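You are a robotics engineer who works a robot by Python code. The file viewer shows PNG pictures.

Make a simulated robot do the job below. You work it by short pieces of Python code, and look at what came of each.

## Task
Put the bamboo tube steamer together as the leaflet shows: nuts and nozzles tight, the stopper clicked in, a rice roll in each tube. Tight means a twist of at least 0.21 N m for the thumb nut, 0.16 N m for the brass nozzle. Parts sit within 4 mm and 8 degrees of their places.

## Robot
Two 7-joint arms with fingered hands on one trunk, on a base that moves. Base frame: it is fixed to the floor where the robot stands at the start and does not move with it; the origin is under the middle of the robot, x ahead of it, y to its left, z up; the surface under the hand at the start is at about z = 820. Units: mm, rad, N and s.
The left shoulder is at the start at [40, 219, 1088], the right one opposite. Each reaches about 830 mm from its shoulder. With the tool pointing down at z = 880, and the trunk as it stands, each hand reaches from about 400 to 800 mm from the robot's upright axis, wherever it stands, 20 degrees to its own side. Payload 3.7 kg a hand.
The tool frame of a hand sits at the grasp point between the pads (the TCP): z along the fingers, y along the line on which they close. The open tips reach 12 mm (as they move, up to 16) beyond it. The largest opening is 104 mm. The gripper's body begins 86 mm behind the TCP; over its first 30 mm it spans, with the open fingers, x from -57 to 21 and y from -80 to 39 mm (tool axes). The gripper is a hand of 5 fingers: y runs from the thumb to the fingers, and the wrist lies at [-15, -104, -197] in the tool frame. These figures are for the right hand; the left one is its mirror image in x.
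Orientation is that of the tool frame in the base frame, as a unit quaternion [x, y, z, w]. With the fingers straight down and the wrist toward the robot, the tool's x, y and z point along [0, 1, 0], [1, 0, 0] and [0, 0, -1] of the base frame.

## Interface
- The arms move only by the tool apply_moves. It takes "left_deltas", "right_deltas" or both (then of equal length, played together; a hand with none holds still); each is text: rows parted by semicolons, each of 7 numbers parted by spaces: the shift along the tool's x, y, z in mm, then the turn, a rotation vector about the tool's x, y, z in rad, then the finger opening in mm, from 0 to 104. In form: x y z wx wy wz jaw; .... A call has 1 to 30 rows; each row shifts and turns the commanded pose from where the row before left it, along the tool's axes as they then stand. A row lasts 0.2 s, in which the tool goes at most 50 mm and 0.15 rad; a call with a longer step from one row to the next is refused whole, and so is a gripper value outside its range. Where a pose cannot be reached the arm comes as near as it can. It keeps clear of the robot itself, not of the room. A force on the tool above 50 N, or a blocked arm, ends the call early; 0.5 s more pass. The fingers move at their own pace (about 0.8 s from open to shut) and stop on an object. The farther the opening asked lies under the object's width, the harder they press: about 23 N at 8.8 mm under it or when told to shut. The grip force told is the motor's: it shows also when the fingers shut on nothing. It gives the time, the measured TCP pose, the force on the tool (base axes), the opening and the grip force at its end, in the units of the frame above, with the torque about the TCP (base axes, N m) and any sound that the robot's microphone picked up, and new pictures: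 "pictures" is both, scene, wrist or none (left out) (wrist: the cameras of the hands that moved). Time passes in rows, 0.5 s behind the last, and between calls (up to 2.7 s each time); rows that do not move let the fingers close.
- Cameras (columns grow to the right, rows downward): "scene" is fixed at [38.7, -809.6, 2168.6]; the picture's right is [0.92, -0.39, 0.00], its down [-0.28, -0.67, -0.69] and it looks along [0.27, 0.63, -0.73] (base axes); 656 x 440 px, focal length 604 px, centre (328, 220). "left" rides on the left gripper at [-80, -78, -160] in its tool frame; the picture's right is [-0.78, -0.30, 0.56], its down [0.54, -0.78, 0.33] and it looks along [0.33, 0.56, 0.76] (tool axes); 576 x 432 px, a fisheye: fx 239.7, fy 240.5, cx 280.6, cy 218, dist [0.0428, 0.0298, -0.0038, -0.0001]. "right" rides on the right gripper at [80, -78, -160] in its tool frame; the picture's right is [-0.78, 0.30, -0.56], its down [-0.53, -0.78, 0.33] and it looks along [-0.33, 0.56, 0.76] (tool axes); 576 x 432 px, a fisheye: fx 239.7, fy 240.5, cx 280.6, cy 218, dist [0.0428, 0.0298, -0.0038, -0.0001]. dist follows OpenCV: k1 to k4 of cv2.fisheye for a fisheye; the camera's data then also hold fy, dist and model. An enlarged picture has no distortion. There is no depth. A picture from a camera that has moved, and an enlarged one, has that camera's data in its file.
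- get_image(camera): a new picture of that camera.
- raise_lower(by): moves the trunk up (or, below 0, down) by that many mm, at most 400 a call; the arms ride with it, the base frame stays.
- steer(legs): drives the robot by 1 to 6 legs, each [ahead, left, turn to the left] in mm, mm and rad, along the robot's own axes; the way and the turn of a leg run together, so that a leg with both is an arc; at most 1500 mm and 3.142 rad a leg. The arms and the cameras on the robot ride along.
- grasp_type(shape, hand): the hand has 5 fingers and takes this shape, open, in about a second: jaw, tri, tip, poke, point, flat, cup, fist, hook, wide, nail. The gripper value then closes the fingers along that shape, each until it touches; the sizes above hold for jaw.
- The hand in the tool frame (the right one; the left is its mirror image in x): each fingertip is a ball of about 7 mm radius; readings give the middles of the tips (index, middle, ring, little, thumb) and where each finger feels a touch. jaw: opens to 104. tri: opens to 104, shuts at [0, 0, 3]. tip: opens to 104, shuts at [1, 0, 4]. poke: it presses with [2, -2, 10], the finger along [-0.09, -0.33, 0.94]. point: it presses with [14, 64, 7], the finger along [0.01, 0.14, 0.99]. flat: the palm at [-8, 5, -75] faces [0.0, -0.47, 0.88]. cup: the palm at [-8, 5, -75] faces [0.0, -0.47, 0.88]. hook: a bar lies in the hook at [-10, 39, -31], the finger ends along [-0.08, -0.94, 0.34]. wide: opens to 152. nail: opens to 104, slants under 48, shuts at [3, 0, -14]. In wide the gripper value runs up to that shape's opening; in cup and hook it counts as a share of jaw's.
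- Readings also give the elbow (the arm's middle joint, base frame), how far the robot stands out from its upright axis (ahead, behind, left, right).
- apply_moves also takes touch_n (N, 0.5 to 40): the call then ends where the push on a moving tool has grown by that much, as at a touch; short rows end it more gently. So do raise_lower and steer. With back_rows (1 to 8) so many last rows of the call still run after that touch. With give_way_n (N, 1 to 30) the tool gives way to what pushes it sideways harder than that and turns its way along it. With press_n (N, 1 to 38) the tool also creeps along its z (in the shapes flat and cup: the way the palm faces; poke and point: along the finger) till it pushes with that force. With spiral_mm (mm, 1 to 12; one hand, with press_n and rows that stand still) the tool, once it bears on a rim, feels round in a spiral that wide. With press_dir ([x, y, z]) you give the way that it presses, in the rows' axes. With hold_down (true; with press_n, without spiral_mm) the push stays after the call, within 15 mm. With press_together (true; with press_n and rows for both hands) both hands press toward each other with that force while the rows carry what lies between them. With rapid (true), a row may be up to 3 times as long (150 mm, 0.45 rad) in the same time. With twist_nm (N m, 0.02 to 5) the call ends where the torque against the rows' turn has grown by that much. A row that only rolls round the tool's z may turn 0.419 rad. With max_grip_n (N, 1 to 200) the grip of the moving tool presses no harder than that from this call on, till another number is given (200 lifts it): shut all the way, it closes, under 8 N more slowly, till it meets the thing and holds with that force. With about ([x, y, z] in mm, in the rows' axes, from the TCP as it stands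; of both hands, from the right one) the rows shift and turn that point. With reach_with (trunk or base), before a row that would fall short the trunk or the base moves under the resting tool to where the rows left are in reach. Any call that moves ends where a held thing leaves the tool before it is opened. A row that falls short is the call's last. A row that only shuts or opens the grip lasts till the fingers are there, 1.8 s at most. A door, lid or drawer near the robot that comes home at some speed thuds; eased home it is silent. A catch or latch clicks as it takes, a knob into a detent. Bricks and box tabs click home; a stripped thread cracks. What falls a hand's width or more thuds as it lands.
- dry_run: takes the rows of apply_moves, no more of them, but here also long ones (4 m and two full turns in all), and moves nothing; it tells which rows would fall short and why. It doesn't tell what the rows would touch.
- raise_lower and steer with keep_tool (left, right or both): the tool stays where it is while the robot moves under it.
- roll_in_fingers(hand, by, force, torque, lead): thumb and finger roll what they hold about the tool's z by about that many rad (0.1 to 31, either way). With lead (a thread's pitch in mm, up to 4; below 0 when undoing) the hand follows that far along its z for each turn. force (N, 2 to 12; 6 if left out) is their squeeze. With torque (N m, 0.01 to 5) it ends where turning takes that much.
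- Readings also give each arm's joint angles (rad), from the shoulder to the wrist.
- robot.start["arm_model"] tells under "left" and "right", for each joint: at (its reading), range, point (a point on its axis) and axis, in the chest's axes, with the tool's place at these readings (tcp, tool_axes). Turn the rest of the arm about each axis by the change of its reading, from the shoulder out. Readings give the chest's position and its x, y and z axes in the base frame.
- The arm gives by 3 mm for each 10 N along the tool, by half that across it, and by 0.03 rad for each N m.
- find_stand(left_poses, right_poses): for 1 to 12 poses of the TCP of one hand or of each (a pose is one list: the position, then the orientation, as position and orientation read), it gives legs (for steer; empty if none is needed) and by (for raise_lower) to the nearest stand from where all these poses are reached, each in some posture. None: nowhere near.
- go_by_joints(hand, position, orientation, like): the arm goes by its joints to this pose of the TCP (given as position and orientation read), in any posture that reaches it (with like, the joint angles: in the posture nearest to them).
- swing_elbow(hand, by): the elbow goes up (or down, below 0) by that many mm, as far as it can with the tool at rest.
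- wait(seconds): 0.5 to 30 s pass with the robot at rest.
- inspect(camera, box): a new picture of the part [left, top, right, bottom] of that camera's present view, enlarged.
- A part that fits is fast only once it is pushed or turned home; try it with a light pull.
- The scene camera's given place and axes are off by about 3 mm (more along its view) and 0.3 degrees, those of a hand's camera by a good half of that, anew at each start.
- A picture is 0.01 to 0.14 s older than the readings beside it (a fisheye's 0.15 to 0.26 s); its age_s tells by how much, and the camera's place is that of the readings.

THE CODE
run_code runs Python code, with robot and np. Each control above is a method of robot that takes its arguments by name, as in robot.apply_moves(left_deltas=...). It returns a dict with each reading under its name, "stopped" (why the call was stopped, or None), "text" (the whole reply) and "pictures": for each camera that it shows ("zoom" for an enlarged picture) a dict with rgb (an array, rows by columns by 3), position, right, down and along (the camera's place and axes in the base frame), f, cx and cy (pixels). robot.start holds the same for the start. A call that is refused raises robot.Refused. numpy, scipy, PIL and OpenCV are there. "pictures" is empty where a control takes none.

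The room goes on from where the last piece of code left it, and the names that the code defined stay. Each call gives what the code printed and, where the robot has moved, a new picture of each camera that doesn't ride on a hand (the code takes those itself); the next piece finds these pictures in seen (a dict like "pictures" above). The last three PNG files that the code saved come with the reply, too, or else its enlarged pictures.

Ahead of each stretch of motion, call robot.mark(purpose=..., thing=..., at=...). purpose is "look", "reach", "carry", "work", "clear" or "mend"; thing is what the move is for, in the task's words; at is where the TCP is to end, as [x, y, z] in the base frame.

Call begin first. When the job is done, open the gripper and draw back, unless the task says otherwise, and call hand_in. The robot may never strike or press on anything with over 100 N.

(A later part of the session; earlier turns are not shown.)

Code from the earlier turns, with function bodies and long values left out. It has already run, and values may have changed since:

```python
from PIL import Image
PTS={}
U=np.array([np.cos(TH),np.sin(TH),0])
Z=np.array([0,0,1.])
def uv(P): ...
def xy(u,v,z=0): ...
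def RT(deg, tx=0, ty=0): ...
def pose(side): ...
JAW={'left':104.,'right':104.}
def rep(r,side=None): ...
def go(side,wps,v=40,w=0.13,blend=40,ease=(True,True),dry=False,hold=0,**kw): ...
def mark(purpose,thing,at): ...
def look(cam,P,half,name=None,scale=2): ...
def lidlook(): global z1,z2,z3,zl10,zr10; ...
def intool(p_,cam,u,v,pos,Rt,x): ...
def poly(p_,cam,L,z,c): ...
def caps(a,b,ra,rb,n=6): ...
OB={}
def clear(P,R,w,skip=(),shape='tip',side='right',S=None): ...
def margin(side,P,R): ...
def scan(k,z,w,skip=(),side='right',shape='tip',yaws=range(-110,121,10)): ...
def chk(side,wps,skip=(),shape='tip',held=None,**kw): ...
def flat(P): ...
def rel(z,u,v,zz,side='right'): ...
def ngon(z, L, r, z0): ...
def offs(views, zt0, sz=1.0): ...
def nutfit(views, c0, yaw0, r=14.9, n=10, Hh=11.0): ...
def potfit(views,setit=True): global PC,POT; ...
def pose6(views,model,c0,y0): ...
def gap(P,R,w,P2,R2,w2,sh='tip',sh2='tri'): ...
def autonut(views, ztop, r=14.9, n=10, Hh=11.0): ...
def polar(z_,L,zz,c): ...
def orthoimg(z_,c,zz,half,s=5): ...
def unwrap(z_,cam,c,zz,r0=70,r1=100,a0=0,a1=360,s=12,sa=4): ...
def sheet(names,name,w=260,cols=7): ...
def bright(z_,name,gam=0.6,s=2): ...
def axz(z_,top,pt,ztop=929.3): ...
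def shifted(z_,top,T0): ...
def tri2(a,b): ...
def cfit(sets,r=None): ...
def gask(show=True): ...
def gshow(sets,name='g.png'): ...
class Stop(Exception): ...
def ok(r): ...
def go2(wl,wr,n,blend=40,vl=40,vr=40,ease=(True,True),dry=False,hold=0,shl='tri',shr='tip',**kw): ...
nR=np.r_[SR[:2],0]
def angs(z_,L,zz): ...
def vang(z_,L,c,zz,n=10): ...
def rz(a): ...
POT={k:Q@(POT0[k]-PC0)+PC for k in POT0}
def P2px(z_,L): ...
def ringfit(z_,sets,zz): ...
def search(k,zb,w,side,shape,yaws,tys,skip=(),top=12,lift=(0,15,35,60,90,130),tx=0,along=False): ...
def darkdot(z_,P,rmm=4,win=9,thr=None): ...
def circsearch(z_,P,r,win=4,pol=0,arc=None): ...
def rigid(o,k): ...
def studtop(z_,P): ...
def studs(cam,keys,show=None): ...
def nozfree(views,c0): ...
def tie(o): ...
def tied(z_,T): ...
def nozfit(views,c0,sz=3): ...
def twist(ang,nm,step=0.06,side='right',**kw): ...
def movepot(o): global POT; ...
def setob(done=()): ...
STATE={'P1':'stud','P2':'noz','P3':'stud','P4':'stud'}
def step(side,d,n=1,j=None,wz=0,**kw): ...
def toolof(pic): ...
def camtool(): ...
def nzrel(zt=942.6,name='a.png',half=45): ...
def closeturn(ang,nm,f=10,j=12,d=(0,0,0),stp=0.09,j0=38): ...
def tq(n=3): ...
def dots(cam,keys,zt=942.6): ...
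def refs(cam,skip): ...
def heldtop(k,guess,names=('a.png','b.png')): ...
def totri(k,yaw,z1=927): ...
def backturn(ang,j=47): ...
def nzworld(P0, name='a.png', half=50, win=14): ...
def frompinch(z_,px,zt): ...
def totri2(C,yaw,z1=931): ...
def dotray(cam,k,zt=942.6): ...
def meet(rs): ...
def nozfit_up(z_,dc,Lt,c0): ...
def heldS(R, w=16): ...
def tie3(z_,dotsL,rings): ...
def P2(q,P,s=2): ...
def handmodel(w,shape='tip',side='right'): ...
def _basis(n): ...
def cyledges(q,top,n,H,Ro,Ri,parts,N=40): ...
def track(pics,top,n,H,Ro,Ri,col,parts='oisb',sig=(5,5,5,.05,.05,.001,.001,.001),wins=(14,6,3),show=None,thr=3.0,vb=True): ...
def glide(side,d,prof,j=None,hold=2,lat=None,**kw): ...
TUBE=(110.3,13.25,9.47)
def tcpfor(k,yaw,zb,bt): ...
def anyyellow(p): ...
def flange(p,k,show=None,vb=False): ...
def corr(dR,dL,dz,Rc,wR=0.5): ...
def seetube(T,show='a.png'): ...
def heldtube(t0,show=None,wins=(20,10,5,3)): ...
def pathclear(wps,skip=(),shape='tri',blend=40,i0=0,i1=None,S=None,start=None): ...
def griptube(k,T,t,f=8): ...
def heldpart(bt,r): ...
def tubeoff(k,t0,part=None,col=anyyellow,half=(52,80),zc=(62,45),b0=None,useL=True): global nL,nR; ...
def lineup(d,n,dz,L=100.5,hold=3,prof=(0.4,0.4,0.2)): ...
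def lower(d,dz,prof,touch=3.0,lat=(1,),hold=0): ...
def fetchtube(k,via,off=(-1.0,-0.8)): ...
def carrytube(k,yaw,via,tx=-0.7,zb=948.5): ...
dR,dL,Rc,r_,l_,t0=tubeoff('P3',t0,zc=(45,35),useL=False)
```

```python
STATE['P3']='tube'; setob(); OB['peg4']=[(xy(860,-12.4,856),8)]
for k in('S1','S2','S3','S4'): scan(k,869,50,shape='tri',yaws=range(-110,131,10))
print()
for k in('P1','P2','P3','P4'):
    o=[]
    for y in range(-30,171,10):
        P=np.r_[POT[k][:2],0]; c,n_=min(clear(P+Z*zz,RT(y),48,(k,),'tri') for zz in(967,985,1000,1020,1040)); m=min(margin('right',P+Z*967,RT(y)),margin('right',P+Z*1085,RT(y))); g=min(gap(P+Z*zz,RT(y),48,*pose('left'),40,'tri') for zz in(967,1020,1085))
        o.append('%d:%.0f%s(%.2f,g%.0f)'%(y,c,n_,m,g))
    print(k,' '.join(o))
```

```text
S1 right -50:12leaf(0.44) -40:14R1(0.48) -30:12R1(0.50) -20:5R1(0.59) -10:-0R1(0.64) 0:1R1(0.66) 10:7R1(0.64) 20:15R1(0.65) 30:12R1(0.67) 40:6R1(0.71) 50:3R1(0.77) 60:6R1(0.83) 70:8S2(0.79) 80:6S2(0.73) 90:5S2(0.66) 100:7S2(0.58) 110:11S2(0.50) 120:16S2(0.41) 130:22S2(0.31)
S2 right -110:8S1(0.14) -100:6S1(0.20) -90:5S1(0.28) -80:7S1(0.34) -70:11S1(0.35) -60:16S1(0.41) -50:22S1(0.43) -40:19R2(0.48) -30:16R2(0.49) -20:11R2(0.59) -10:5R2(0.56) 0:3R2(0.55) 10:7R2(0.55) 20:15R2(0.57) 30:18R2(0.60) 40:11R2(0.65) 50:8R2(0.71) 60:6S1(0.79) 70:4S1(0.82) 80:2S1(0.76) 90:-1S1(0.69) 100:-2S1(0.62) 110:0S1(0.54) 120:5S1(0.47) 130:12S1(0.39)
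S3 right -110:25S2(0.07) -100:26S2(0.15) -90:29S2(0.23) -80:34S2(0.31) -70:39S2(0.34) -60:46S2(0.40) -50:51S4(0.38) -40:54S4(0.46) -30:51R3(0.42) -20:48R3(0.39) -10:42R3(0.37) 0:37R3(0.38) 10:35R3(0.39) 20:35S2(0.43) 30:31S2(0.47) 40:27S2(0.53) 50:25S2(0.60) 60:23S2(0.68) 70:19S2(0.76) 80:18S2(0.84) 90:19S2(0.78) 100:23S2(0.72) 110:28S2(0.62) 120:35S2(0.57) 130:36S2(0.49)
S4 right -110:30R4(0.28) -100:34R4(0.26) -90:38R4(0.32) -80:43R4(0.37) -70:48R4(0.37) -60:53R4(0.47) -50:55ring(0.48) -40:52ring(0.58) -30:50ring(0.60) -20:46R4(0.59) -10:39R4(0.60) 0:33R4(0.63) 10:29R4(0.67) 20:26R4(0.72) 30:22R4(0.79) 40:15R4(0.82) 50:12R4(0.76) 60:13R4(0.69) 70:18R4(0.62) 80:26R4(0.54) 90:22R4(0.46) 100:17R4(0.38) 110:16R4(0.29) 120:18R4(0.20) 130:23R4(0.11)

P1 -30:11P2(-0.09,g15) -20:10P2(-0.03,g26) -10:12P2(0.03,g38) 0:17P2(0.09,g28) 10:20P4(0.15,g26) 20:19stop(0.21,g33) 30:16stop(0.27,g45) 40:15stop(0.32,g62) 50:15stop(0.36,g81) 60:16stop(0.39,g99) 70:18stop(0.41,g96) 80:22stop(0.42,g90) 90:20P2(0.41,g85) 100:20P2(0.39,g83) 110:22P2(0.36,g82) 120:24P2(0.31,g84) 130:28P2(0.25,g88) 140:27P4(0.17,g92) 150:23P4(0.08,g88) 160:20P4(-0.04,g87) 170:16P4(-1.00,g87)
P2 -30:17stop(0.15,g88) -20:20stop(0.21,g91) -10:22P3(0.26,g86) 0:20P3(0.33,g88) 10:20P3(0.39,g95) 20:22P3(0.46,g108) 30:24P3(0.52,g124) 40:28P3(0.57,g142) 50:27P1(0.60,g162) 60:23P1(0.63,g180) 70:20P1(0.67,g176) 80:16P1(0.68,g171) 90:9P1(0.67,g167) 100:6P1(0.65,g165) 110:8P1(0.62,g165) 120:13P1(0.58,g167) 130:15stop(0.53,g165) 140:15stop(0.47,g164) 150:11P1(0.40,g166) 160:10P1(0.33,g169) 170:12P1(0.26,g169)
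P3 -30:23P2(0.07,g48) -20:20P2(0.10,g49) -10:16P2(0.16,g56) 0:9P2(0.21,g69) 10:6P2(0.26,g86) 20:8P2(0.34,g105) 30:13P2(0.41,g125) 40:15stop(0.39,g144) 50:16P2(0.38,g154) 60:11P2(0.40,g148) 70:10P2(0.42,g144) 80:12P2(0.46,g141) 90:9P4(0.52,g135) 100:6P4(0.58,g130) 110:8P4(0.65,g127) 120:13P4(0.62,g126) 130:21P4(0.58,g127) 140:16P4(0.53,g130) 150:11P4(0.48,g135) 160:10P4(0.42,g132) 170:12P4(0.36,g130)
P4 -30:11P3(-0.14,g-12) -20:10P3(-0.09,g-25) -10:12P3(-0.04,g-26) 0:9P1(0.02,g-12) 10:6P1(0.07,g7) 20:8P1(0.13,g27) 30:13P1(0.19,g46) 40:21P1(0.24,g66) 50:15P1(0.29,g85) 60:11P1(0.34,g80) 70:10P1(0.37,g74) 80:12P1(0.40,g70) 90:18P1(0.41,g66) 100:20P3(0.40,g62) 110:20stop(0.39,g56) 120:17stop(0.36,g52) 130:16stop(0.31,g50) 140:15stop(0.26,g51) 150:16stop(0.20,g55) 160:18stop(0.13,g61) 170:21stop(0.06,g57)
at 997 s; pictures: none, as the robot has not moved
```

```python
SLV=[46.5,18.1,14.1]
def fetchsleeve(k,yaw,via,what='bamboo tube',j0=43,rise=None,opened=False):
    T=np.r_[PTS[k][:2],0]; p,R=pose('right'); up=np.r_[p[:2],1066]
    mark('clear',what,up)
    if not opened: ok(step('right',(0,0,0),1,j=j0))
    wps=[(up,R,j0)]+via+[(T+Z*955-U*12,RT(yaw),50),(T+Z*915,RT(yaw),50),(T+Z*893,RT(yaw),50)]
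    c=pathclear(wps,(),'tri',30,i0=rise or 4); assert c>3
    mark('reach','red sleeve',T+Z*869)
    r=ok(go('right',wps,v=[16]+[38]*(len(via)+1)+[24,10],w=0.14,blend=30,hold=3))
    return T
def seesleeve(T,show='a.png',free=False):
    pc,Rc=camtool(); r_=look('right',T+Z*858,45)
    tp,nn,hr=track([r_],np.r_[T[:2],874],Z,*SLV,'red',sig=(5,5,5,.001,.001,3 if free else .001,.001,1 if free else .001),wins=(22,12,6,3),show=show); t=Rc.T@(tp-pc)
    print('tool',t,'camTCP',uv(pc)); return t
T=fetchsleeve('S1',23,[(xy(625,245,1050),RT(26),50)])
t=seesleeve(T,free=True)
```

```text
t 998.1 stopped: None
  > right joints allow a turn about the tool's z of: [1.571, -3.84]
  right uvz [ 505.85  362.59 1017.7 ] yaw 29.7 zax [ 0.02 -0.01 -1.  ] F [0.68 0.23 0.5 ] T [ 0.01 -0.01  0.02] w 43.2 g 0.1
    q [1.665, -0.005, -1.644, 2.135, 0.956, -1.59, 1.745] elbow [ 580.   56. 1242.]
     right_mean force [0.17, 0.22, 0.77]
  path clear 13.1 S1 at [741. 170. 893.]
t 1002.3 stopped: None
  > right joints allow a turn about the tool's z of: [2.967, -0.524]
  right uvz [742.08 172.22 893.5 ] yaw 23.3 zax [-0.  0. -1.] F [ 0.61 -0.06 -0.3 ] T [0.02 0.   0.  ] w 49.1 g 0.1
    q [1.367, 0.663, -1.719, 1.777, 0.768, -0.96, 1.103] elbow [ 543. -150. 1164.]
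     right_mean force [0.32, 0.26, 0.28]
  track top [739.33 169.33 877.27] bot [739.32 169.36 833.13] n [ 0. -0.  1.] H,Ro,Ri [44.14 18.1  13.92] inl 142/145 rms 0.06
tool [-0.07 -2.31 15.99] camTCP [741.46 170.24 893.25]
at 1002 s; pictures: scene, a.png
```

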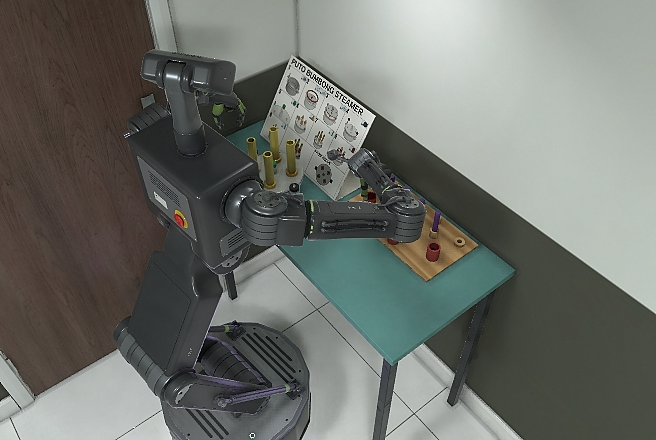

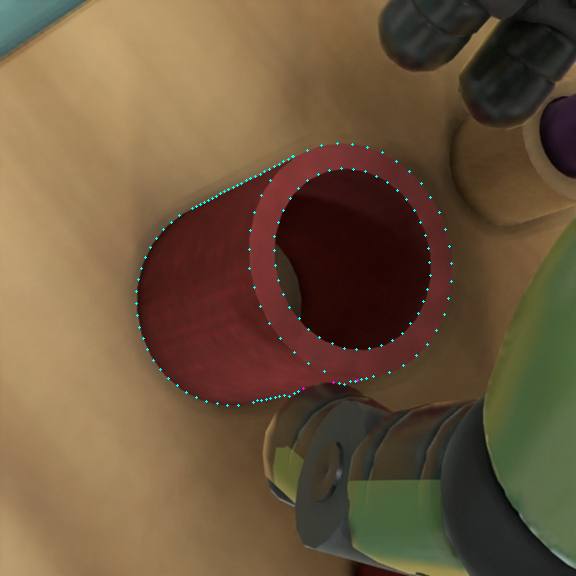

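```python
SLV=[45.2,18.53,14.26]
def heldsleeve(t0,show=None,wins=(20,10,5,3)):
    pc,Rc=camtool(); r_=look('right',pc+Rc@np.array([0,0,10]),45)
    tp,nn,hr=track([r_],pc+Rc@np.array(t0),-Rc[:,2],*SLV,'red',sig=(5,5,5,.05,.05,.001,.001,.001),wins=wins,show=show)
    t0=Rc.T@(tp-pc); bt=Rc.T@(tp-nn*SLV[0]-pc); print('tool top',t0,'bottom',bt); return t0,bt
def gripsleeve(k,T,t,f=7):
    ok(glide('right',(t[0],t[1]-0.6,t[2]+4.8),[5,9,8,3],lat=[2,1],hold=2))
    t=seesleeve(T,None)
    assert abs(t[0])<3 and abs(t[1]-0.6)<3 and -8<t[2]<-3,t
    r=robot.apply_moves(right_deltas='0 0 0 0 0 0 22;0 0 0 0 0 0 22',max_grip_n=f); JAW['right']=22; rep(r,'right'); print(r['right_fingertips'])
    OB.pop(k,None); return heldsleeve([0,0.6,t[2]],'a.png')
t=seesleeve(T,None)
t0,bt=gripsleeve('S1',T,t)
```

```text
track top [741.74 168.36 873.08] bot [741.73 168.38 827.88] n [ 0. -0.  1.] H,Ro,Ri [45.2  18.53 14.26] inl 141/144 rms 0.06
tool [-1.95 -0.48 20.16] camTCP [741.46 170.24 893.25]
t 1003.6 stopped: None
  > right joints allow a turn about the tool's z of: [2.793, -0.524]
  right uvz [741.06 168.14 868.4 ] yaw 23.3 zax [-0.  0. -1.] F [-0.4  -0.31 -0.8 ] T [-0.04  0.    0.01] w 49.1 g 0.1
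    q [1.335, 0.653, -1.752, 1.744, 0.719, -0.913, 1.129] elbow [ 545. -149. 1151.]
     right_mean force [0.22, -0.14, -0.41]
  track top [742.31 169.62 872.29] bot [742.33 169.77 827.09] n [-0. -0.  1.] H,Ro,Ri [45.2  18.53 14.26] inl 150/151 rms 0.05
tool [ 0.37  0.39 -5.28] camTCP [742.08 169.16 867.01]
t 1004.9 stopped: None
  > right joints allow a turn about the tool's z of: [2.793, -0.524]
  right uvz [741.06 168.14 868.5 ] yaw 23.3 zax [-0.  0. -1.] F [-0.12 -0.07  0.9 ] T [-0.    0.02  0.  ] w 30.3 g 7.7
    q [1.335, 0.653, -1.752, 1.744, 0.719, -0.913, 1.129] elbow [ 545. -149. 1151.]
     right_mean force [-0.03, 0.37, 0.24]
     right_touch [[5.5, 17.1, 3.9], [-8.3, 16.0, 2.9], None, None, [-1.3, -18.3, 2.1]]
[[8.0, 20.8, 4.5], [-9.8, 22.2, 4.1], [-25.1, -6.7, -60.1], [-35.7, -7.4, -66.9], [0.1, -21.9, 3.6]]
  track top [742.1  169.72 873.12] bot [742.77 168.88 827.94] n [-0.01  0.02  1.  ] H,Ro,Ri [45.2  18.53 14.26] inl 125/129 rms 0.06
tool top [ 0.55  0.24 -6.01] bottom [-0.81  0.48 39.17]
at 1005 s; pictures: scene, a.png
```

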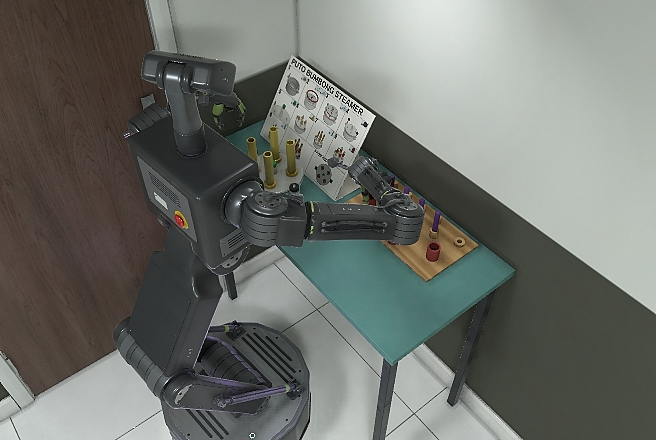

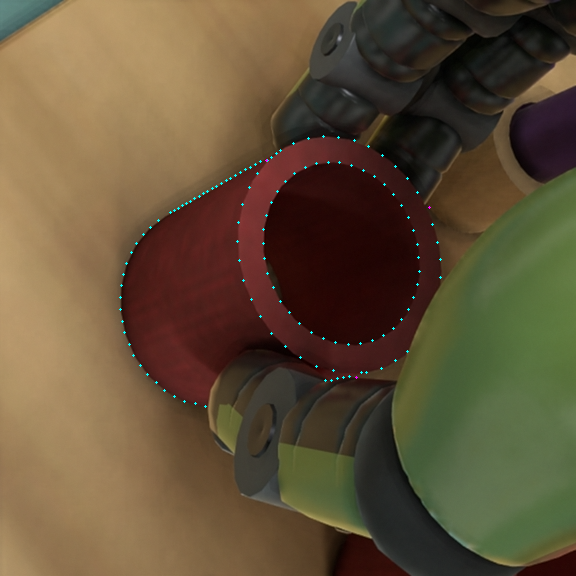

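```python
TOPZ=1030.4
def ringS(b,r,t=None):
    a=np.linspace(0,2*np.pi,12,endpoint=False); o=[]
    for s in(1,0.66,0.33,0): o+=[[b[0]+(r-1)*np.cos(x),b[1]+(r-1)*np.sin(x),b[2]*s-1,1.5] for x in a]
    return np.array(o+[[b[0],b[1],b[2]-1,1.0]])
def carrysleeve(k,yaw,via,gapz=7):
    p,R=pose('right'); Rk=RT(yaw); b=np.array([(bt[0]+t0[0])/2,(bt[1]+t0[1])/2,bt[2]])
    E=np.r_[POT[k][:2],TOPZ+gapz]-Rk@b; mark('carry','red sleeve',np.r_[E[:2],968])
    wps=[(p+Z*70-U*3,R)]+via+[(E+Z*17,Rk),(E,Rk)]
    c1=pathclear(wps,(),'tri',35,S=handmodel(32,'tri')); c2=pathclear(wps,(),'tri',35,i0=1,i1=-4,S=ringS(b,18.5)); print('  gap',gap(E,Rk,32,*pose('left'),40,'tri'))
    assert min(c1,c2)>4
    return ok(go('right',wps,v=[22]+[36]*len(via)+[32,7],w=0.14,blend=35,hold=3))
carrysleeve('P1',42,[(xy(650,265,1085),RT(30)),(xy(612,365,1097),RT(38))])
```

```text
path clear 15.7 R1 at [741. 168. 872.]
  path clear 21.3 P1 at [ 592.  434. 1093.]
  gap 106.39520698552045
t 1009.5 stopped: None
  > right joints allow a turn about the tool's z of: [1.047, -1.92]
  right uvz [ 588.49  448.73 1076.  ] yaw 41.7 zax [-0.  0. -1.] F [-0.18 -0.26  0.6 ] T [-0.01  0.    0.01] w 29.0 g 7.2
    q [1.73, -0.068, -1.543, 1.649, 1.136, -1.292, 1.185] elbow [ 573.   78. 1271.]
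     right_mean force [0.2, 0.21, 0.03]
     right_touch [[6.1, 17.2, 3.9], [-7.6, 17.2, 4.0], None, None, [-1.2, -17.2, 3.1]]
at 1010 s; pictures: scene
```

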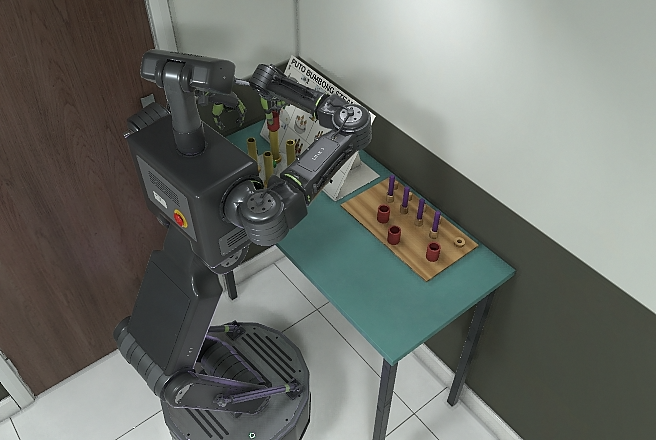

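```python
def sleeveoff(k,t0,zc=(1015,1020),half=(62,80),useL=True,show=True,vb=True):
    global nS,SB,TT
    S_=np.r_[POT[k][:2],0]; pc,Rc=camtool(); rows_=[]; rhs=[]
    r_=look('right',S_+Z*zc[0],half[0]); pics=[r_]
    if useL: pics.append(look('left',S_+Z*zc[1],half[1]))
    tp=pc+Rc@t0; n=-Rc[:,2]; ims=[]; dzs=[]
    for p_ in pics:
        R_=p_['cam']=='right'
        tp2,n2,_=track([p_],tp,n,*SLV,'red',sig=(5,5,5 if R_ else 1.5,.05 if R_ else .02,.05 if R_ else .02,.001,.001,.001),wins=(20,10,5,3),show='s_%s.png'%p_['cam'],vb=vb)
        if R_: tp,n=tp2,n2; t1=Rc.T@(tp-pc); nS=n2
        sb=tp2-n2*SLV[0]
        tt,nt,_=track([p_],S_+Z*TOPZ,Z,*TUBE,anyyellow,parts='sb' if R_ else 'osb',sig=(4,4,1.5,.004,.004,.001,.001,.001),wins=(16,8,4,3),show='t_%s.png'%p_['cam'],vb=vb)
        d=sb-tt; v_=(tt-np.array(p_['position']))[:2]; v_/=np.linalg.norm(v_); w_=np.array([-v_[1],v_[0]])
        print('  ',p_['cam'],'sleeve bottom - tube top',uv(d),'lateral %.2f depth %.2f'%(d[:2]@w_,d[:2]@v_)); dzs.append(d[2])
        rows_+=[w_/0.15,v_/(0.6 if R_ else 1.5)]; rhs+=[d[:2]@w_/0.15,d[:2]@v_/(0.6 if R_ else 1.5)]
        if R_: SB,TT=sb,tt
    d=np.r_[np.linalg.lstsq(np.array(rows_),np.array(rhs),rcond=None)[0],dzs[0]]
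    print('  => offset',uv(d),'lean',(uv(nS)*57.3).round(1)[:2],'tool top',t1)
    if show:
        for nm,p_ in zip(('a.png','b.png'),pics):
            a=np.array(Image.open('s_%s.png'%p_['cam']).convert('RGB')); b=np.array(Image.open('t_%s.png'%p_['cam']).convert('RGB')); m=(a!=p_['rgb']).any(2); b[m]=a[m]
            Image.fromarray(b).resize((900,900),Image.LANCZOS).save(nm)
        for c_ in('right','left'):
            for x_ in 'st':
                if os.path.exists('%s_%s.png'%(x_,c_)): os.remove('%s_%s.png'%(x_,c_))
    return d,t1
import os
d,t0=sleeveoff('P1',t0)
```

```text
track top [ 588.97  448.15 1081.93] bot [ 588.74  448.37 1036.73] n [ 0.01 -0.01  1.  ] H,Ro,Ri [45.2  18.53 14.26] inl 119/123 rms 0.05
  track top [ 587.51  448.21 1028.58] bot [587.36 448.5  918.28] n [ 0. -0.  1.] H,Ro,Ri [110.3   13.25   9.47] inl 65/66 rms 0.07
   right sleeve bottom - tube top [1.24 0.16 8.15] lateral 0.24 depth 1.22
  track top [ 588.57  448.04 1083.08] bot [ 588.45  448.16 1037.89] n [ 0. -0.  1.] H,Ro,Ri [45.2  18.53 14.26] inl 85/89 rms 0.08
  track top [ 588.28  446.97 1030.02] bot [587.7  447.68 919.72] n [ 0.01 -0.01  1.  ] H,Ro,Ri [110.3   13.25   9.47] inl 87/93 rms 0.10
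   left sleeve bottom - tube top [0.17 1.2  7.86] lateral 1.05 depth -0.60
  => offset [1.4  0.2  8.15] lean [ 0.3 -0.3] tool top [ 0.    0.14 -5.82]
at 1010 s; pictures: a.png, b.png
```

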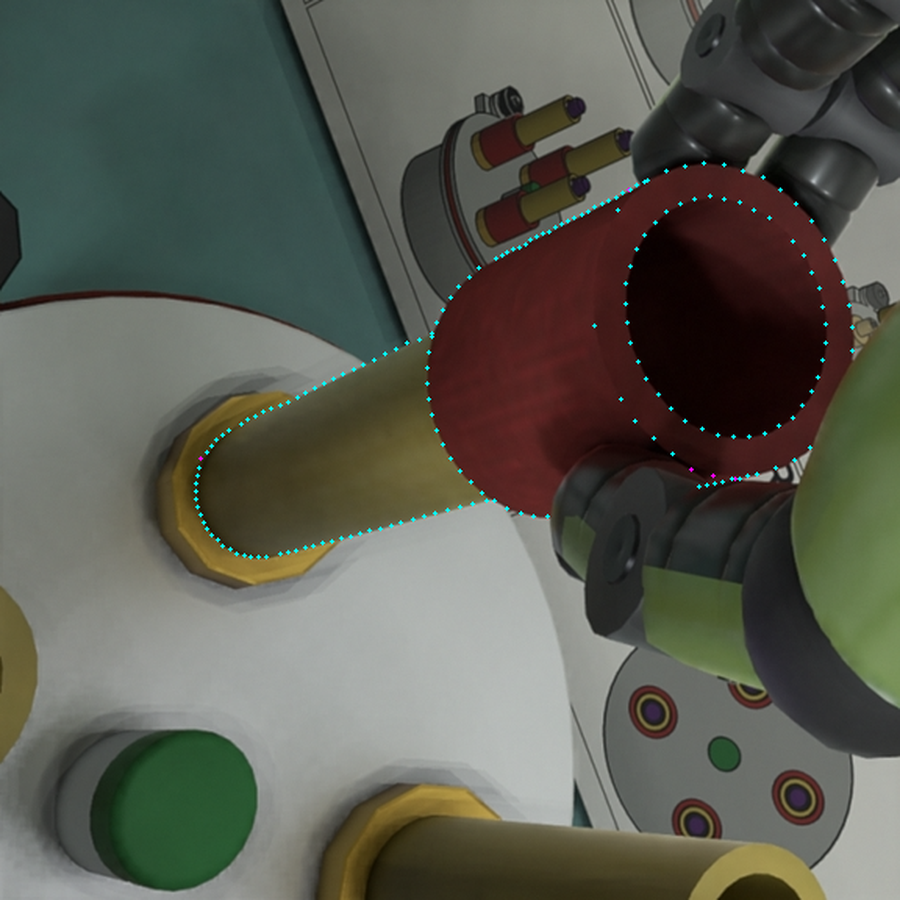

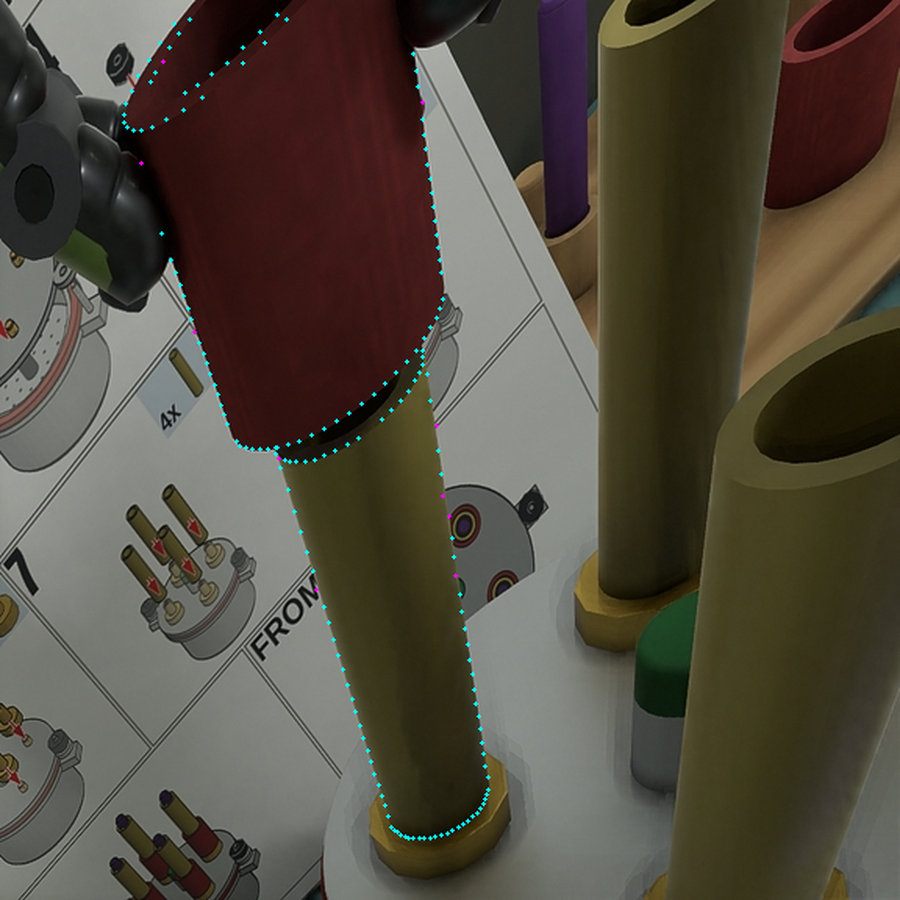

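```python
lineup(d*0.9,Z,d[2]-2.2,L=39,prof=(0.45,0.4,0.15))
d,t0=sleeveoff('P1',t0)
```

```text
t 1010.8 stopped: None
  > right joints allow a turn about the tool's z of: [1.047, -1.92]
  right uvz [ 587.74  447.49 1071.2 ] yaw 41.7 zax [-0.  0. -1.] F [-0.05 -0.19 -0.1 ] T [-0.01  0.02  0.03] w 29.0 g 6.8
    q [1.721, -0.07, -1.55, 1.656, 1.126, -1.29, 1.194] elbow [ 574.   75. 1265.]
     right_mean force [-0.06, 0.04, -0.11]
     right_touch [[6.1, 16.8, 4.3], [-7.9, 16.3, 3.9], None, None, [-0.3, -18.1, 2.8]]
  track top [ 587.18  447.65 1077.71] bot [ 586.94  447.78 1032.51] n [ 0.01 -0.    1.  ] H,Ro,Ri [45.2  18.53 14.26] inl 124/127 rms 0.05
  track top [ 587.06  447.52 1030.01] bot [586.87 447.57 919.71] n [ 0. -0.  1.] H,Ro,Ri [110.3   13.25   9.47] inl 60/62 rms 0.08
   right sleeve bottom - tube top [-0.12  0.26  2.5 ] lateral 0.25 depth -0.14
  track top [ 587.22  448.02 1077.63] bot [ 587.05  448.16 1032.43] n [ 0. -0.  1.] H,Ro,Ri [45.2  18.53 14.26] inl 100/101 rms 0.09
  track top [ 587.88  447.23 1029.17] bot [588.35 447.14 918.88] n [-0.  0.  1.] H,Ro,Ri [110.3   13.25   9.47] inl 66/70 rms 0.10
   left sleeve bottom - tube top [-0.84  0.93  3.26] lateral 0.23 depth -1.23
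  => offset [-0.03  0.28  2.5 ] lean [ 0.3 -0.2] tool top [ 0.03  0.14 -5.8 ]
at 1011 s; pictures: scene, a.png, b.png
```

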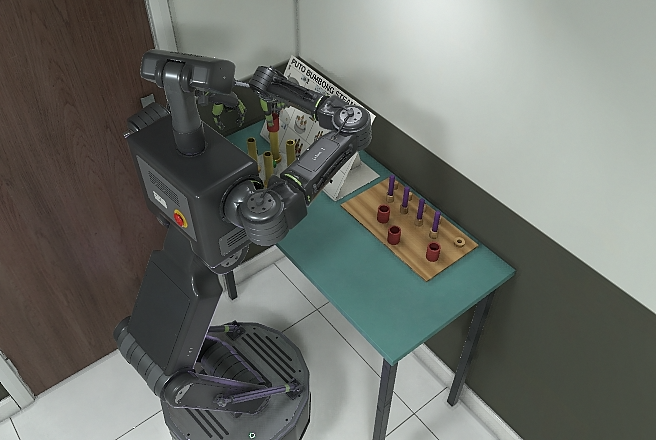

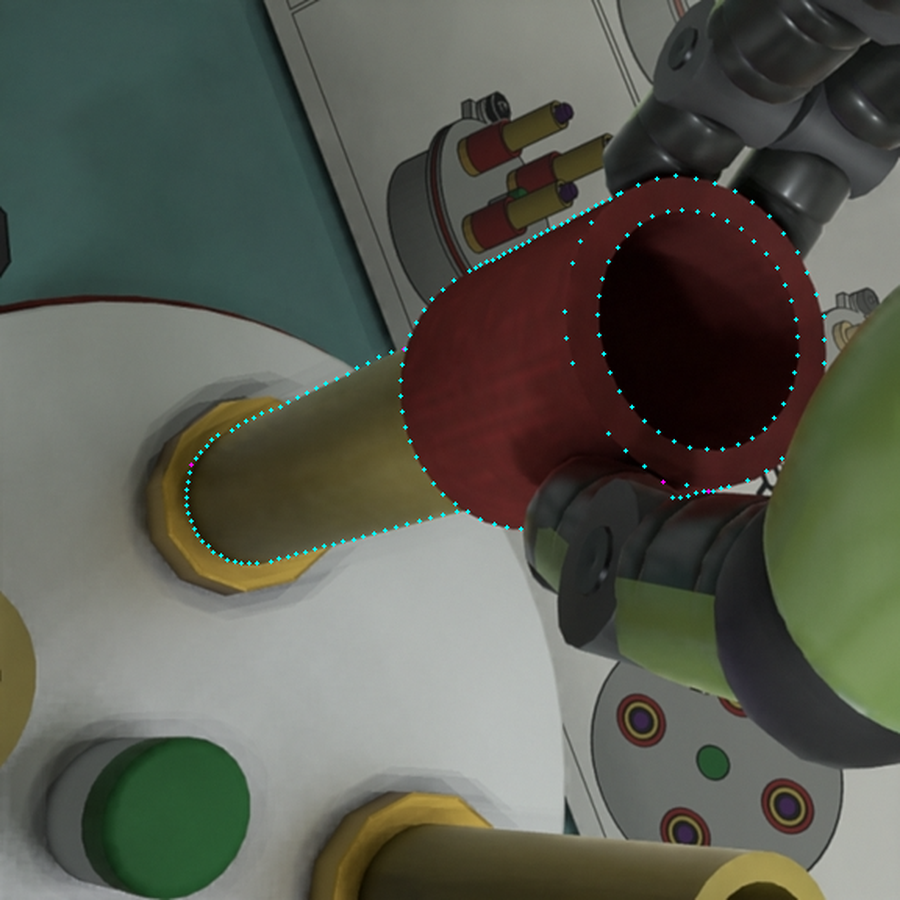

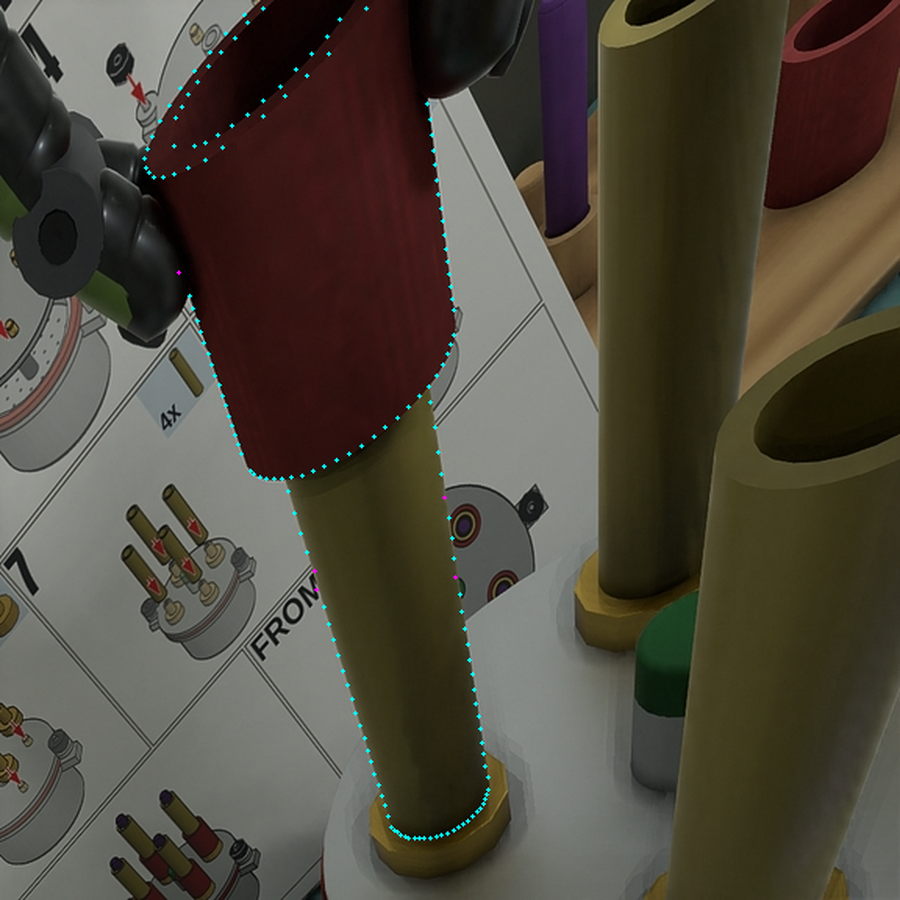

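```python
dz=pose('right')[0][2]-967.5
r=lower(d*0.5,dz,[1.5,2,3]+[5]*18+[3.5,2,1],touch=2.8,hold=1)
S_=np.r_[POT['P1'][:2],0]; r_=look('right',S_+Z*985,50,'a.png'); l_=look('left',S_+Z*985,85,'b.png')
```

```text
t 1016.0 stopped: None
  > right joints allow a turn about the tool's z of: [1.047, -1.92]
  right uvz [587.05 447.26 966.6 ] yaw 41.7 zax [-0.    0.01 -1.  ] F [ 0.69  0.64 -0.1 ] T [-0.02 -0.03  0.02] w 29.2 g 7.5
    q [1.464, -0.07, -1.634, 1.656, 0.855, -1.257, 1.225] elbow [ 576.   79. 1180.]
     right_touch [[7.1, 16.5, 4.3], [-8.5, 17.1, 4.1], None, None, [0.0, -17.8, 2.5]]
at 1016 s; pictures: scene, a.png, b.png
```

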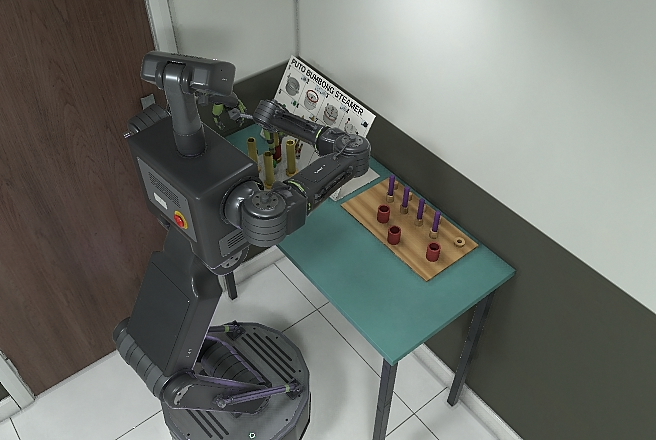

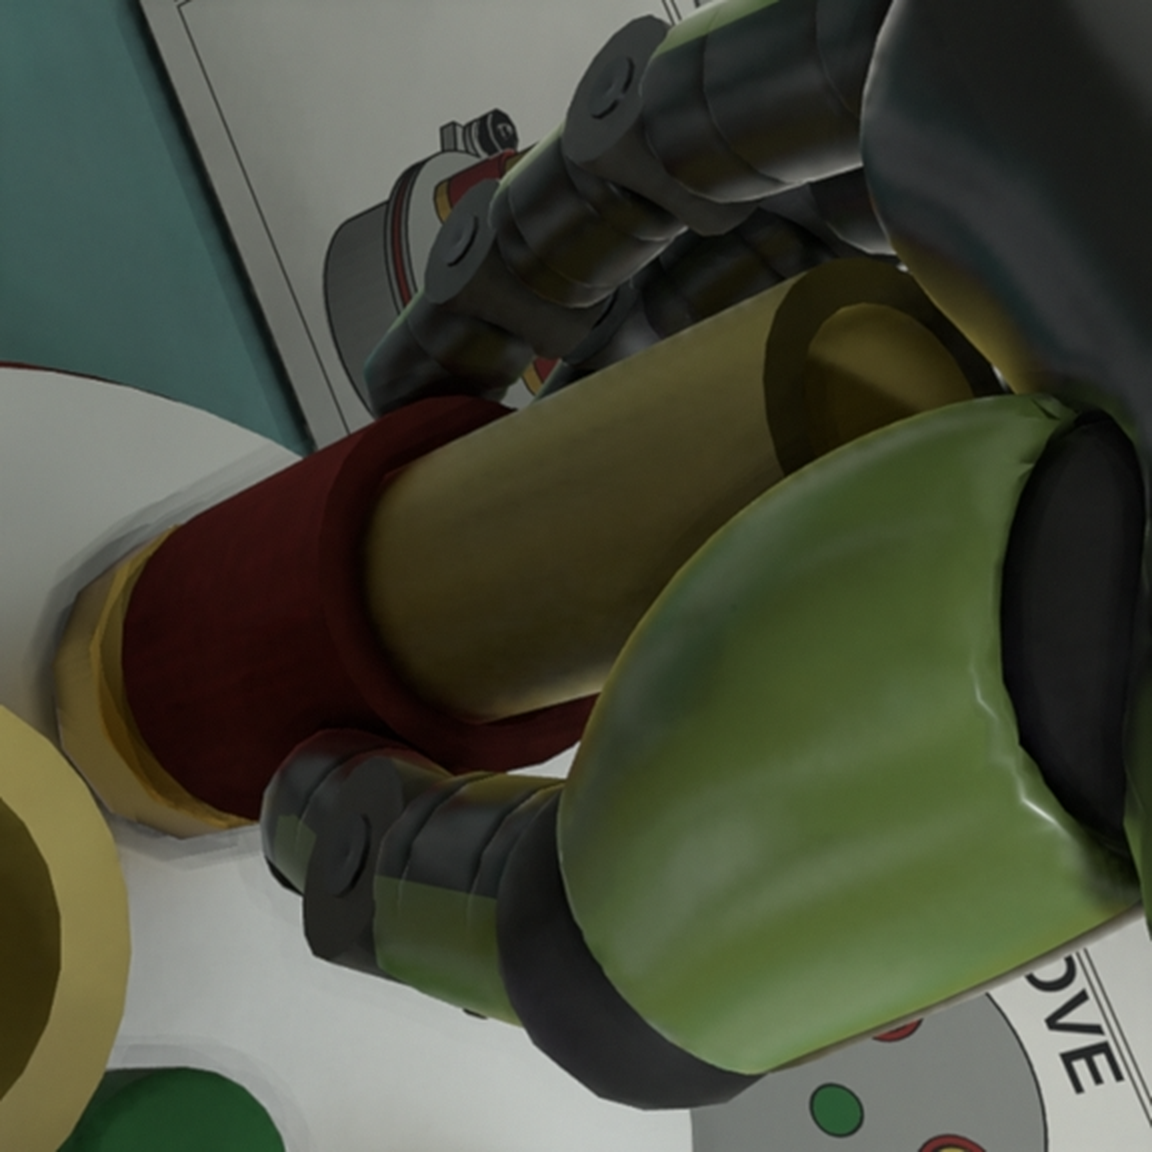

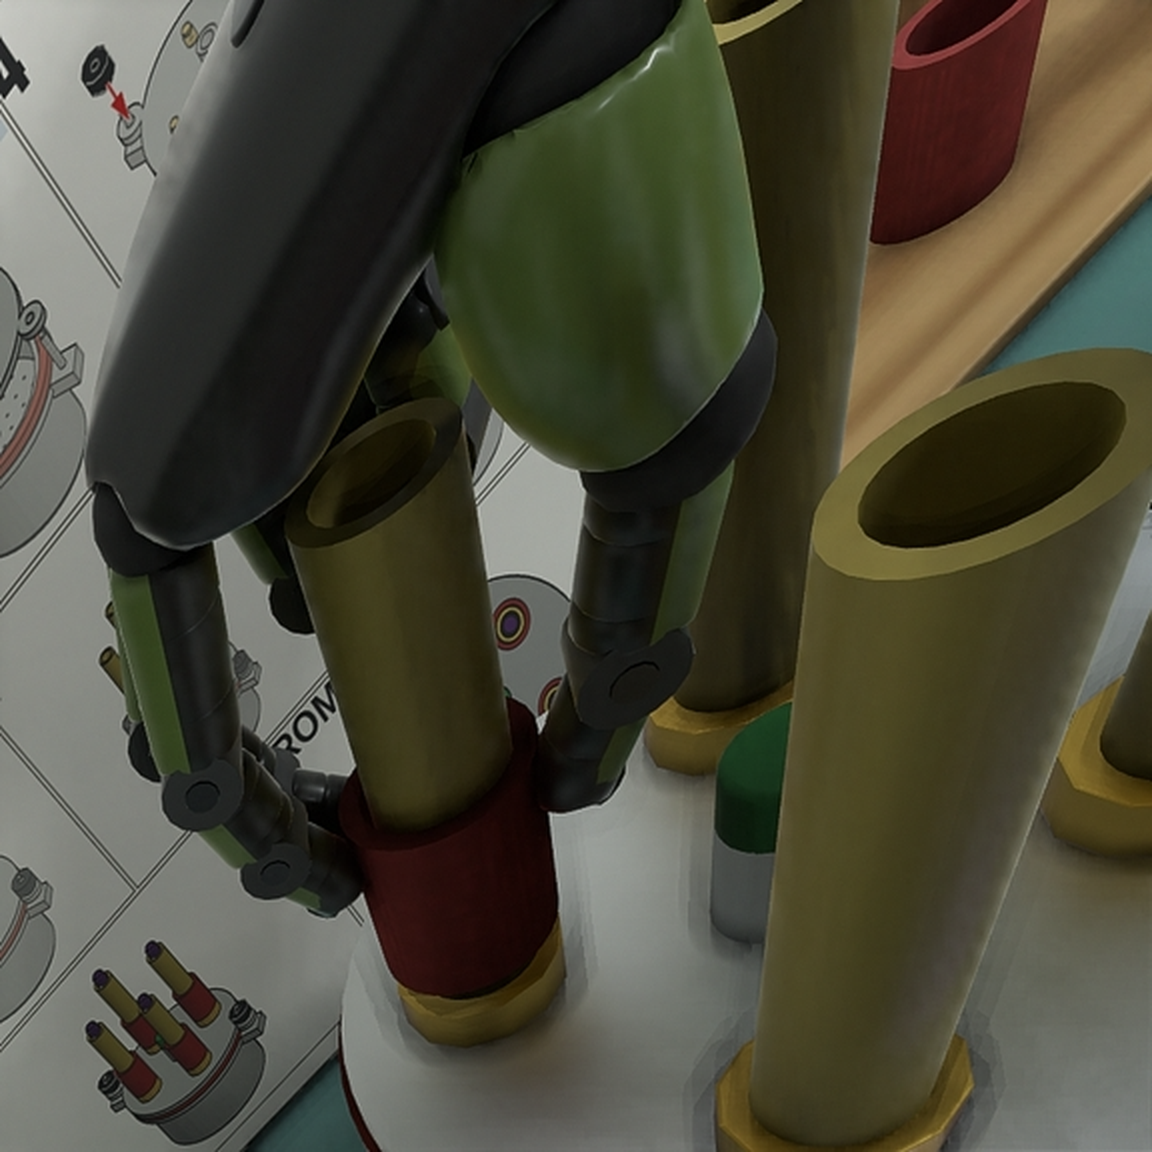

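```python
def fetchsleeve(k,yaw,via,j0=47,own=None):
    T=np.r_[PTS[k][:2],0]; p,R=pose('right'); up=np.r_[p[:2],1070]
    mark('clear','red sleeve',up); ok(step('right',(0,0,0),1,j=j0))
    wps=[(up,R,j0)]+via+[(T+Z*955-U*12,RT(yaw),50),(T+Z*915,RT(yaw),50),(T+Z*892,RT(yaw),50)]
    c=pathclear(wps,(),'tri',24,i0=9); c2=pathclear(wps,(own,),'tri',24); assert min(c,c2)>3
    mark('reach','red sleeve',T+Z*868)
    r=ok(go('right',wps,v=[20]+[38]*(len(via)+1)+[24,10],w=0.14,blend=24,hold=3))
    return T
STATE['P1']='sleeve'; setob()
T=fetchsleeve('S2',27,[(xy(650,290,1068),RT(33),50)],own='P1')
t=seesleeve(T); l_=look('left',np.r_[POT['NK'][:2],975],100,'b.png')
```

```text
t 1017.5 stopped: None
  > right joints allow a turn about the tool's z of: [1.047, -1.92]
  right uvz [586.98 447.39 966.7 ] yaw 41.9 zax [-0.    0.01 -1.  ] F [-0.31 -0.74  0.5 ] T [-0.04  0.02  0.02] w 46.5 g 0.0
    q [1.464, -0.07, -1.634, 1.656, 0.857, -1.257, 1.225] elbow [ 576.   79. 1180.]
     right_mean force [-0.08, -0.02, -0.14]
  path clear 10.4 P1 at [ 587.  447. 1041.]
  path clear 12.4 S2 at [736. 102. 892.]
t 1022.7 stopped: None
  > right joints allow a turn about the tool's z of: [2.618, -3.142]
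  right uvz [737.68 100.51 893.3 ] yaw 27.2 zax [ 0. -0. -1.] F [ 0.57  0.57 -0.1 ] T [ 0.02 -0.01  0.01] w 48.2 g 0.1
    q [1.295, 0.873, -1.637, 1.84, 0.831, -0.871, 0.86] elbow [ 506. -204. 1159.]
     right_mean force [0.2, 0.04, 0.22]
  track top [735.58 100.23 873.94] bot [735.5  100.26 828.74] n [ 0. -0.  1.] H,Ro,Ri [45.2  18.53 14.26] inl 150/152 rms 0.04
tool [-0.22 -0.08 20.75] camTCP [735.56 100.56 894.69]
at 1023 s; pictures: scene, a.png, b.png
```

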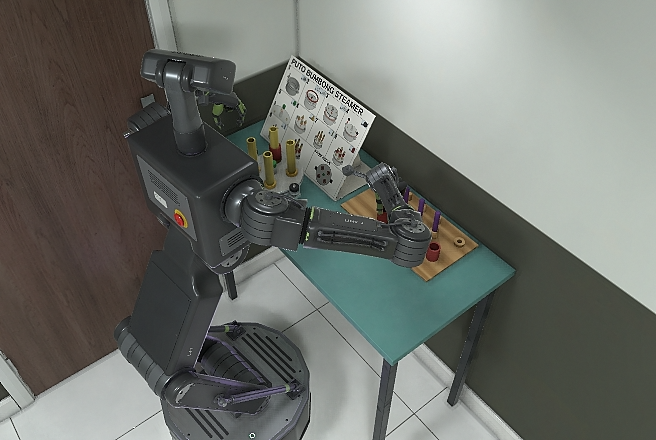

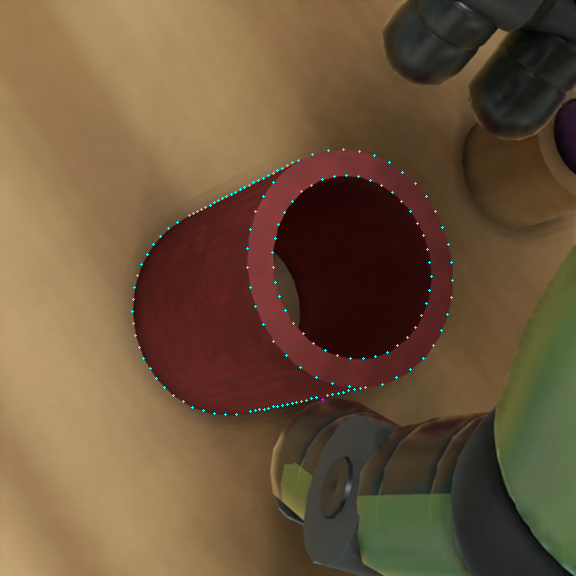

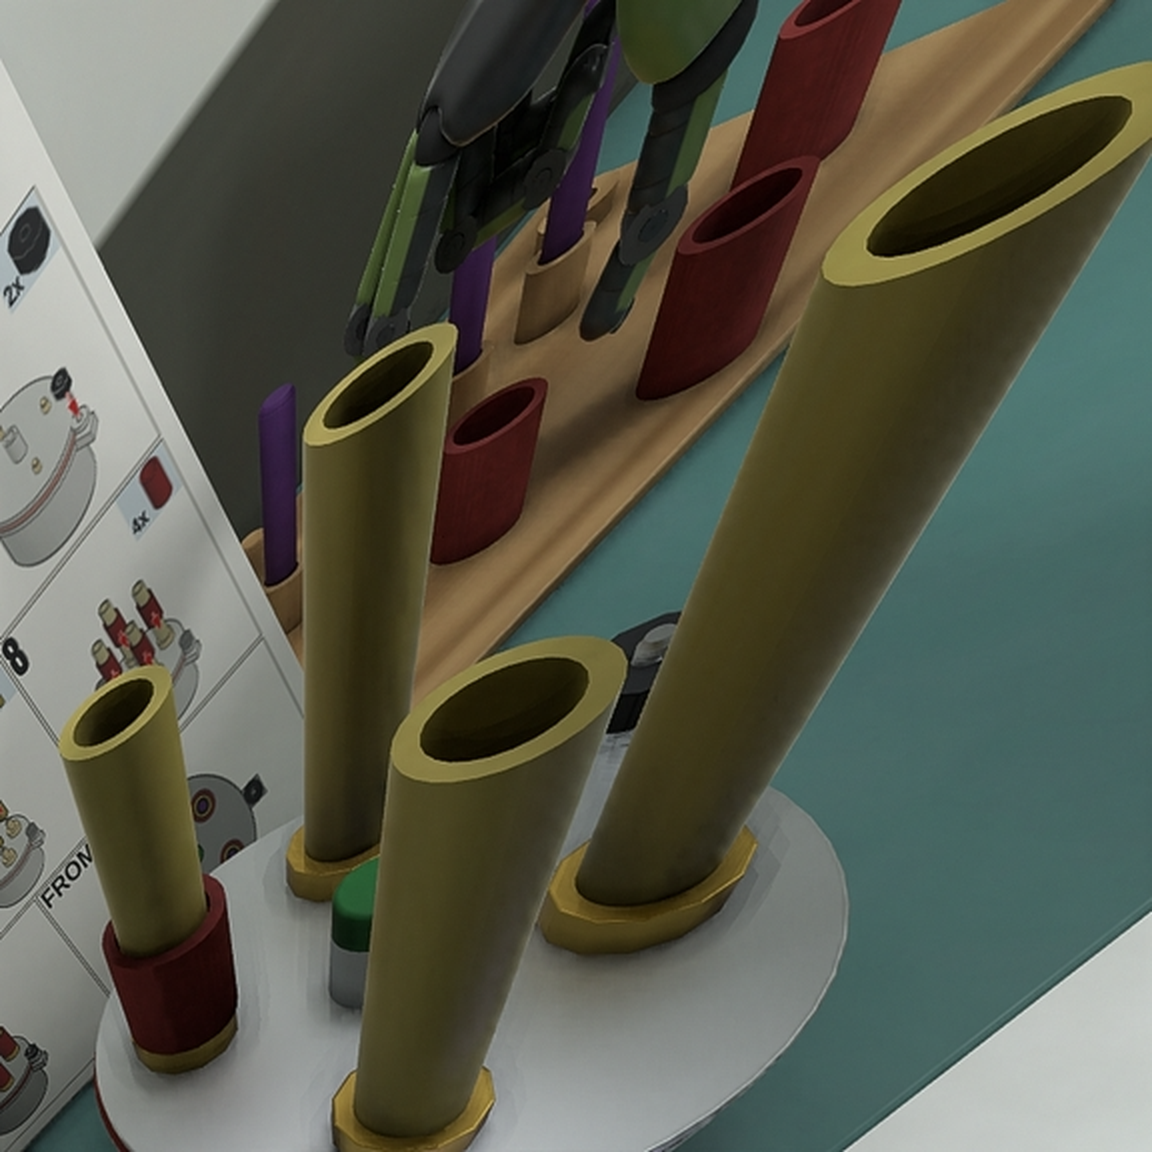

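```python
t0,bt=gripsleeve('S2',T,t+np.array([0,0,-0.5]))
```

```text
t 1024.0 stopped: None
  > right joints allow a turn about the tool's z of: [2.618, -0.349]
  right uvz [736.3  101.93 868.2 ] yaw 27.2 zax [ 0. -0. -1.] F [ 0.09 -0.44  0.4 ] T [-0.    0.02  0.  ] w 48.2 g 0.0
    q [1.267, 0.855, -1.672, 1.806, 0.778, -0.824, 0.894] elbow [ 507. -202. 1152.]
     right_mean force [-0.24, -0.52, 0.08]
  track top [737.27 102.18 874.04] bot [737.23 102.3  828.84] n [ 0. -0.  1.] H,Ro,Ri [45.2  18.53 14.26] inl 149/151 rms 0.06
tool [-0.7   0.52 -4.22] camTCP [736.48 102.56 869.82]
t 1025.3 stopped: None
  > right joints allow a turn about the tool's z of: [2.618, -0.349]
  right uvz [736.39 101.49 868.1 ] yaw 27.2 zax [ 0. -0. -1.] F [ 0.29 -0.08  0.  ] T [ 0.02  0.   -0.01] w 28.6 g 6.6
    q [1.267, 0.857, -1.672, 1.806, 0.778, -0.824, 0.892] elbow [ 505. -204. 1152.]
     right_mean force [-0.24, 0.19, 0.18]
     right_touch [[7.6, 16.9, 3.8], [-5.8, 17.1, 4.1], None, None, [1.4, -18.5, 2.8]]
[[9.4, 22.2, 4.5], [-9.2, 20.6, 3.2], [-25.1, -8.0, -62.2], [-36.3, -8.8, -66.7], [0.6, -24.1, 3.4]]
  track top [736.31 102.29 874.61] bot [737.53 100.89 829.45] n [-0.03  0.03  1.  ] H,Ro,Ri [45.2  18.53 14.26] inl 125/129 rms 0.06
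tool top [ 0.29 -0.23 -5.01] bottom [-1.4   0.29 40.15]
at 1025 s; pictures: scene, a.png
```

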